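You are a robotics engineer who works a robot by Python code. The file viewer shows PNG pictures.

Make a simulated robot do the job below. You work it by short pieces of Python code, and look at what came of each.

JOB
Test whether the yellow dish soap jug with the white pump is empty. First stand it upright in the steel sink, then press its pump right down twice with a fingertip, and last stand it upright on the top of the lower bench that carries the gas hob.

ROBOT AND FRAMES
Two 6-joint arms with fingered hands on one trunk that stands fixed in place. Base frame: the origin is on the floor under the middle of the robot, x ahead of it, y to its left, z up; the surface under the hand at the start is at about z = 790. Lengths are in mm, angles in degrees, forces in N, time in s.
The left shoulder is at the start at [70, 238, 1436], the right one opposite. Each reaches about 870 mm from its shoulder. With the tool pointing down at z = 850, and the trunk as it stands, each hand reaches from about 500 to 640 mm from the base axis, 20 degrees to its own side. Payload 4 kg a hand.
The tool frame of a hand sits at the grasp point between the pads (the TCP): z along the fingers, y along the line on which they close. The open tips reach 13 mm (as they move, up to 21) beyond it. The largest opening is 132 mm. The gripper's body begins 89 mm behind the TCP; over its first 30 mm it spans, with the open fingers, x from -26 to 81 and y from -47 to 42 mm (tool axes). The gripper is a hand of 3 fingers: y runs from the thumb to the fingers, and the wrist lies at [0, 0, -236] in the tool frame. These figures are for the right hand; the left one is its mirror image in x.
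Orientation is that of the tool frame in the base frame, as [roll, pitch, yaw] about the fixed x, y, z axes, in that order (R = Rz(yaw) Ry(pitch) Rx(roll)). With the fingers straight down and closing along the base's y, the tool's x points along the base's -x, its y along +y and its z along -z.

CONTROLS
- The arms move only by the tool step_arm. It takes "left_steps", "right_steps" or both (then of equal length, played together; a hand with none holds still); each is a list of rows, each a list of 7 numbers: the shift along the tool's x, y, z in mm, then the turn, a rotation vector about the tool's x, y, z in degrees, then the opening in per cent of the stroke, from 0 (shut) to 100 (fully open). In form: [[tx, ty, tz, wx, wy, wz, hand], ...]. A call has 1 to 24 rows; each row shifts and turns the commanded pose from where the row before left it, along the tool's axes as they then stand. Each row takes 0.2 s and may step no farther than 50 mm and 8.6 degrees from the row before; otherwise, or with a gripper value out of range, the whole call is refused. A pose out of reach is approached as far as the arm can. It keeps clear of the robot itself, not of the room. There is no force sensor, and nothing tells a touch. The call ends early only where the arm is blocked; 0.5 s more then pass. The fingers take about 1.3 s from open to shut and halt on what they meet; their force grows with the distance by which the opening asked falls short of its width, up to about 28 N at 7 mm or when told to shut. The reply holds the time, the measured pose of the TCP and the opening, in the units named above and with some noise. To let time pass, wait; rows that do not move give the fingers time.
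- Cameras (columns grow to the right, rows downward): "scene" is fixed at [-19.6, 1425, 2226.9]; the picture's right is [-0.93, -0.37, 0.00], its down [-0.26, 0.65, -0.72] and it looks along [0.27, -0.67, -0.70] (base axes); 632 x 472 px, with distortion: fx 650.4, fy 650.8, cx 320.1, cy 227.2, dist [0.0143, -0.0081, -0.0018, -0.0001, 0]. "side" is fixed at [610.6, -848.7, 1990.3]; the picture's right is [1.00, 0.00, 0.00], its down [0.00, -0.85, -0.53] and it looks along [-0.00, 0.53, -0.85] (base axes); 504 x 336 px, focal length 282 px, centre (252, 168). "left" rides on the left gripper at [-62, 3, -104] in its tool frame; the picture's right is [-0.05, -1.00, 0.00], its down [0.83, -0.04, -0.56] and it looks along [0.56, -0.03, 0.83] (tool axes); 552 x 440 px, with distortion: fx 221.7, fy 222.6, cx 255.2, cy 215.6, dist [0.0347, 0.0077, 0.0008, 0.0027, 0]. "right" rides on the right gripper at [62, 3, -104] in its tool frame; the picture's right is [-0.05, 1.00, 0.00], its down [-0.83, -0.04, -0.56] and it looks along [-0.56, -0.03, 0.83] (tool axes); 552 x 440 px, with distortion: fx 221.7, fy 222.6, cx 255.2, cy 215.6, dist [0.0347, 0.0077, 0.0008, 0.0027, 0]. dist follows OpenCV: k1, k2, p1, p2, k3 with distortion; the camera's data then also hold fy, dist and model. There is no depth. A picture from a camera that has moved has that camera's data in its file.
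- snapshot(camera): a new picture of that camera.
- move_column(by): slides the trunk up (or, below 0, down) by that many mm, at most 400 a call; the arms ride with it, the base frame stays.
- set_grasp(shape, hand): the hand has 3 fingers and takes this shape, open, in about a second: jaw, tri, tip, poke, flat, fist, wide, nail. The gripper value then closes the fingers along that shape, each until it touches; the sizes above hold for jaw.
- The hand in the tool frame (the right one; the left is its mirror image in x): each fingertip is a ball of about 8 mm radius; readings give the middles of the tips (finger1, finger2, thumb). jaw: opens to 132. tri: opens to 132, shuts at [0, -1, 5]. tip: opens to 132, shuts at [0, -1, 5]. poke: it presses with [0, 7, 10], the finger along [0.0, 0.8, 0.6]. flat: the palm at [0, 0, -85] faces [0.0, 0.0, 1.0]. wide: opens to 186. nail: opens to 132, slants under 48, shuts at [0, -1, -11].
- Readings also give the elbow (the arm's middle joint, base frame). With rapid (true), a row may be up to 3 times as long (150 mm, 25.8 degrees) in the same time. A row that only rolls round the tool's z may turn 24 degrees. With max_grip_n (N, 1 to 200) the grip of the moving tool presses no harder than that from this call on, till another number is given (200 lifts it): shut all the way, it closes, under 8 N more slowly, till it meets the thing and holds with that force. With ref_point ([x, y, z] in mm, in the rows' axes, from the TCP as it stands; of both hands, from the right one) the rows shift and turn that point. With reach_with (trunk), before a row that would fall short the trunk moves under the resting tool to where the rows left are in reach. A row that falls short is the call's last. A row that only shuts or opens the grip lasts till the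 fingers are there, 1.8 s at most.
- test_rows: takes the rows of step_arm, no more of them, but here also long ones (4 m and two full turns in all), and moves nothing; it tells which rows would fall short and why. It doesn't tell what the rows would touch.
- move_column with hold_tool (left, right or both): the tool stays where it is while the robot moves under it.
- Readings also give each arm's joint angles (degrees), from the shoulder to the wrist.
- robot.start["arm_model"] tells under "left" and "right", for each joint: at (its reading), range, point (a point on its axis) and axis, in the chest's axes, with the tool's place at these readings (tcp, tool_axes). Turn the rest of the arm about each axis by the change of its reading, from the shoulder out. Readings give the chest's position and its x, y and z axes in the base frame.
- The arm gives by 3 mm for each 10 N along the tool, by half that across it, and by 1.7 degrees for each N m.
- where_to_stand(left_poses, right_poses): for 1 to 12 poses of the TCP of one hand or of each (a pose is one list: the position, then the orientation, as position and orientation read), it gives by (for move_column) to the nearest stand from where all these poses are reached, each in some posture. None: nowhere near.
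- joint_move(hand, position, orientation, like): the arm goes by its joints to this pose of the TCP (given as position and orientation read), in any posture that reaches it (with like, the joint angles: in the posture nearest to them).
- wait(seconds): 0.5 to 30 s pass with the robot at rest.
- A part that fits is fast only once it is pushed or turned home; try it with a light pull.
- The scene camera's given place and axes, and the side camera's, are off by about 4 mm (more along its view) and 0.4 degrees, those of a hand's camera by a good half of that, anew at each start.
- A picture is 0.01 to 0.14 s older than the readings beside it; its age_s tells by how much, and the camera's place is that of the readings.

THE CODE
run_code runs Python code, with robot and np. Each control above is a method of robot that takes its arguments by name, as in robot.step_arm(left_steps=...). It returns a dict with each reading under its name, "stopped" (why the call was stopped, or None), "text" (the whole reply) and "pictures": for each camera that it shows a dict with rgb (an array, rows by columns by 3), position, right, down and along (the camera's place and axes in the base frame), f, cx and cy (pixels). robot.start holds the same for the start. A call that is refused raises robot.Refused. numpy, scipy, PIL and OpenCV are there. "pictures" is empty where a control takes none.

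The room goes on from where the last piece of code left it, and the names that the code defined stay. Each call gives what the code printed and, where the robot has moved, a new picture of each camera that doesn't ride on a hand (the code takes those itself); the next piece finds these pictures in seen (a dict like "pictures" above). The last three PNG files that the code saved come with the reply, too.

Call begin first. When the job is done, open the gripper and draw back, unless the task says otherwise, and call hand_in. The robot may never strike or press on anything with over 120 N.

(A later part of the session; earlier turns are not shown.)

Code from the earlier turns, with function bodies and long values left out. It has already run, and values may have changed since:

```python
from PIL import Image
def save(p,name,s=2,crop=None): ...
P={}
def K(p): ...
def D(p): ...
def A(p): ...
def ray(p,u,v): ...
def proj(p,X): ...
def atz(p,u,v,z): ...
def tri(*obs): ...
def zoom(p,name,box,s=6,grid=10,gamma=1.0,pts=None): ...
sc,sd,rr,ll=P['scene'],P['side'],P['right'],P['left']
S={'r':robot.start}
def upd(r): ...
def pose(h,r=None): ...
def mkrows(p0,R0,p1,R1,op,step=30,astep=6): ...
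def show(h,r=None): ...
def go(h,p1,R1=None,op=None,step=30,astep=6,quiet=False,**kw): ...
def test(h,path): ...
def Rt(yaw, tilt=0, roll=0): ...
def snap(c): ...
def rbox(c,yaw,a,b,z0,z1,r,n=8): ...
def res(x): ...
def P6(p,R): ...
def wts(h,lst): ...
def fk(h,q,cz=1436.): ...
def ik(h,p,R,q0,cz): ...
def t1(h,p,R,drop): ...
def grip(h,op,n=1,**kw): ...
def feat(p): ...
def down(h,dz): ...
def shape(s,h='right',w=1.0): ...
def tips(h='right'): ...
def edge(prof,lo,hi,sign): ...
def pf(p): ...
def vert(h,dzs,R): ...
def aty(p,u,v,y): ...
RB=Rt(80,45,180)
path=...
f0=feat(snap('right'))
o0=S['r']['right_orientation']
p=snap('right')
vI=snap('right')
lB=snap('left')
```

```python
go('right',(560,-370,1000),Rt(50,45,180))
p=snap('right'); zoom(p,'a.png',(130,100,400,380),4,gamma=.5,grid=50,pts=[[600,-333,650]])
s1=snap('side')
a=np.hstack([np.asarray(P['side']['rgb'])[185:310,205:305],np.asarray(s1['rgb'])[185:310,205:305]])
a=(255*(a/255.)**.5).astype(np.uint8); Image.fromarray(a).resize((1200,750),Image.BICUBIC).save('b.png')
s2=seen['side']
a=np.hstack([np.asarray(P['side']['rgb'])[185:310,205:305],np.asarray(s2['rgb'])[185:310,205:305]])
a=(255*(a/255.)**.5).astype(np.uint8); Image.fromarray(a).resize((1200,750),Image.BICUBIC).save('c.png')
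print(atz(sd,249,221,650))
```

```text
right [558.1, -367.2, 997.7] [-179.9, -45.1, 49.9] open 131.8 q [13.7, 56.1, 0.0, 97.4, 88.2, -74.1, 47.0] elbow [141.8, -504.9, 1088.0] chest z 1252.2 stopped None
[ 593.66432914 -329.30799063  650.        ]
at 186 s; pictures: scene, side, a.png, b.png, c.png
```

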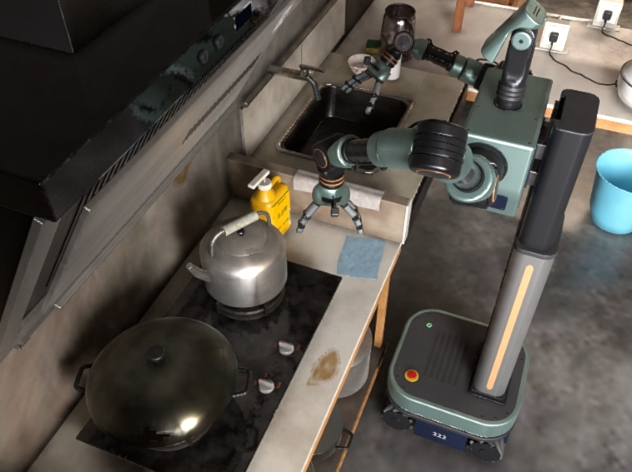

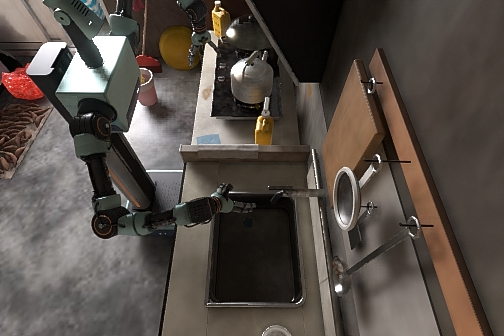

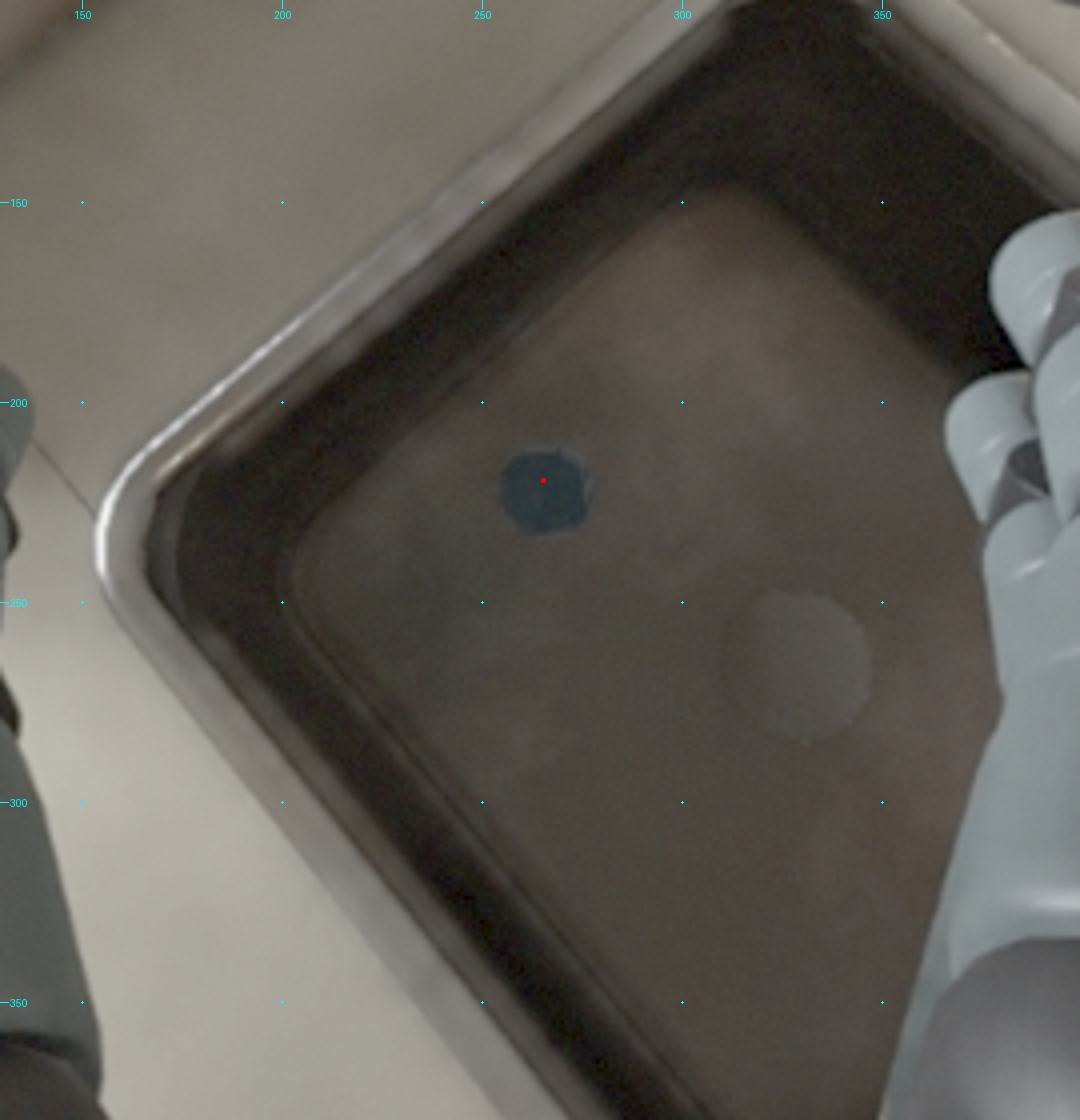

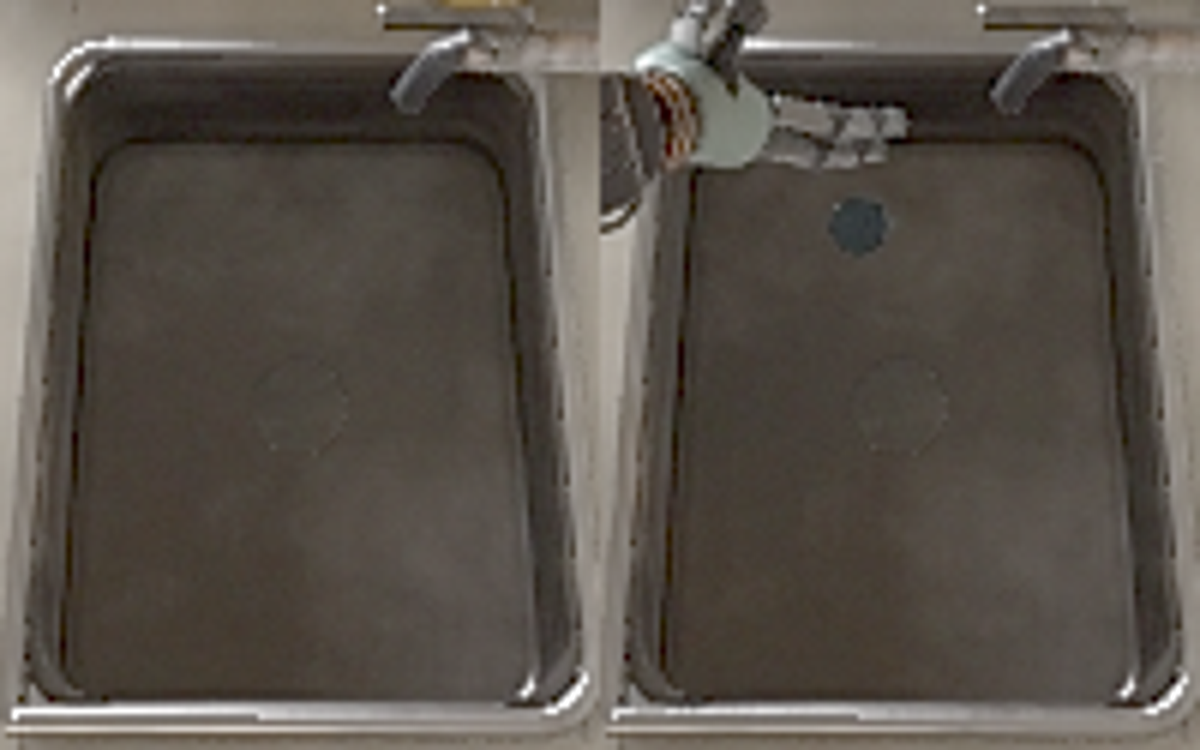

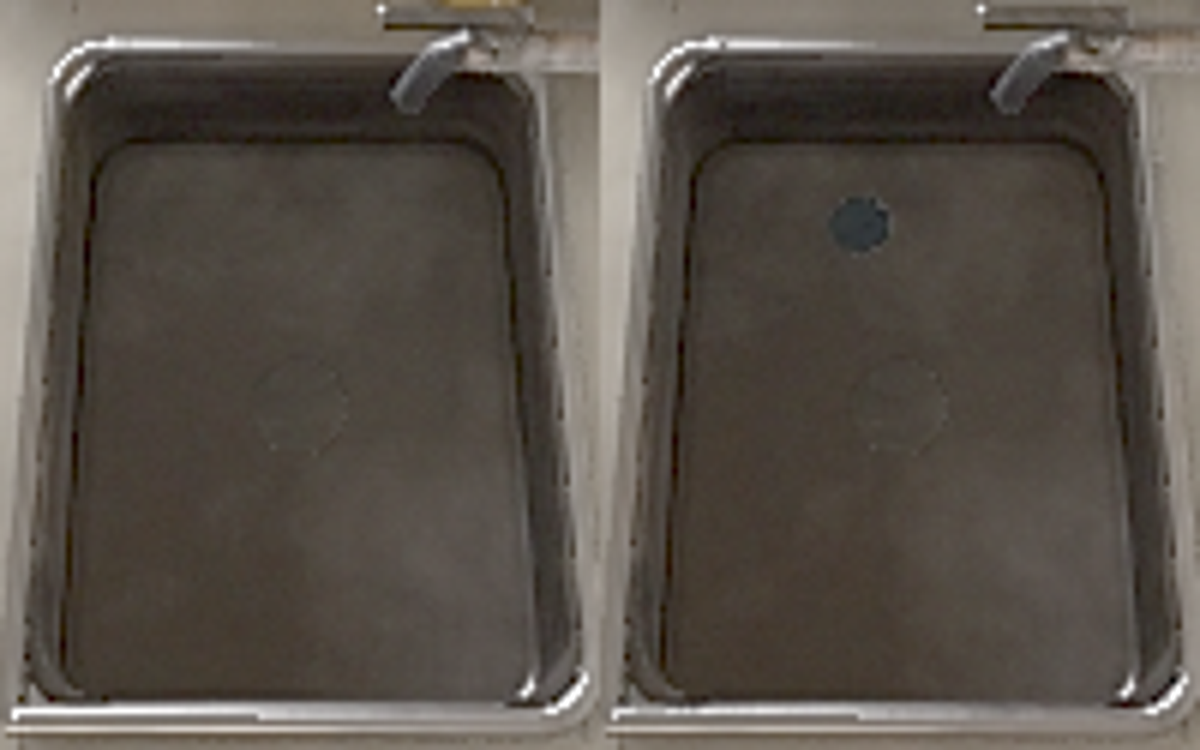

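```python
go('right',(560,-300,1110),Rt(45,45,180))
r=upd(robot.wait(seconds=1)); show('left')
lC=snap('left')
print('cap',tri((lC,337.7,326),(vI,253.5,131)))
zoom(lC,'a.png',(240,200,400,390),5,gamma=.9,grid=50)
```

```text
right [561.4, -301.7, 1109.3] [-179.9, -44.6, 44.8] open 131.8 q [29.3, 49.0, 0.0, 109.8, 78.0, -89.0, 71.2] elbow [200.7, -478.5, 1084.5] chest z 1250.2 stopped None
left [382.5, 338.1, 1091.5] [-179.7, -0.2, -65.2] open 131.7 q [-6.8, 138.4, 0.0, 127.8, -52.3, 56.4, 54.1] elbow [128.6, 452.2, 1487.4] chest z 1250.2 stopped None
cap (array([681.7, 105.2, 961.1]), [0.4, 0.4])
at 189 s; pictures: scene, side, a.png
```

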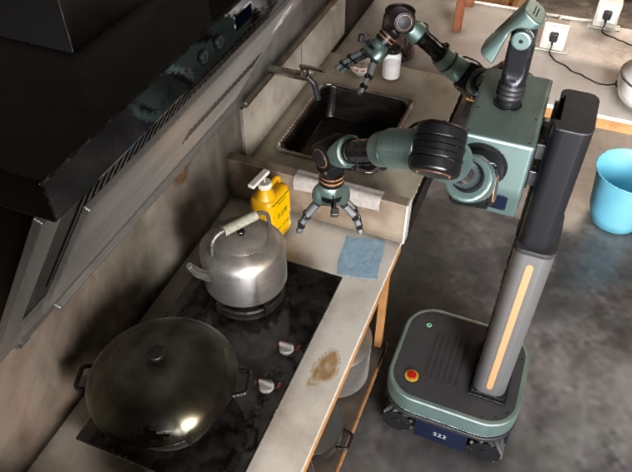

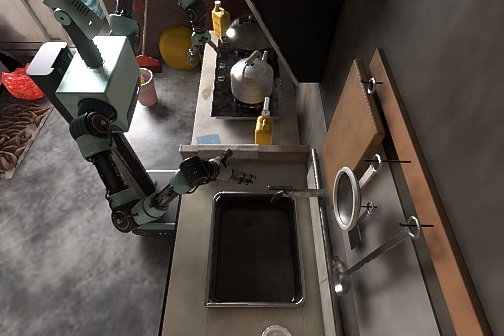

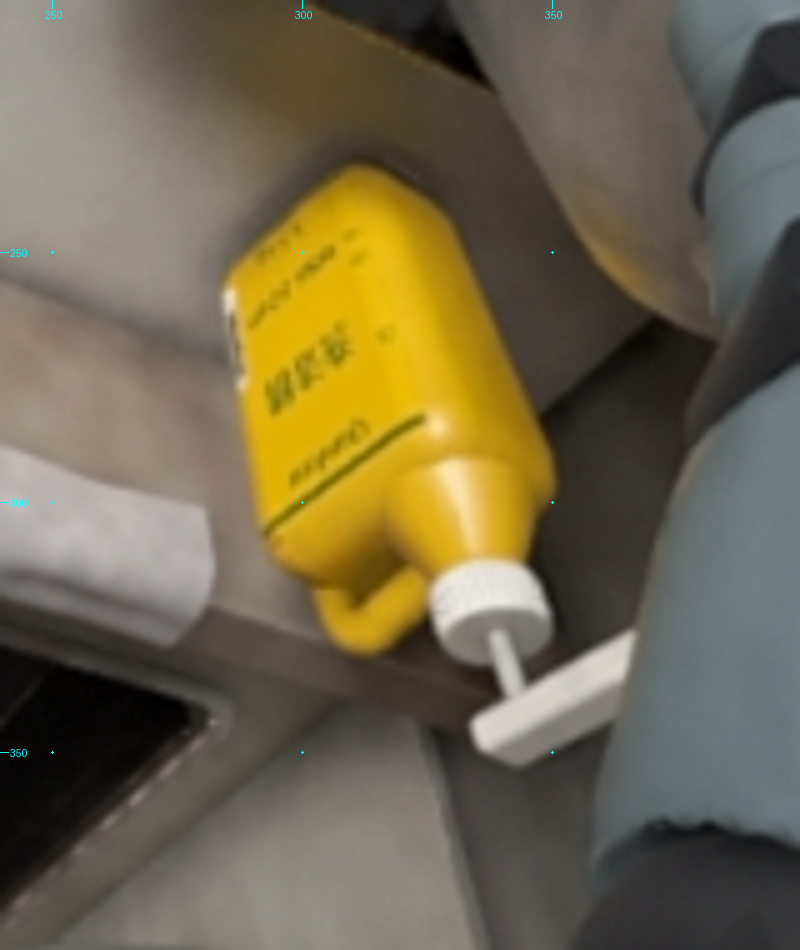

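Request:
hand_in()

```text
Handed in.
```

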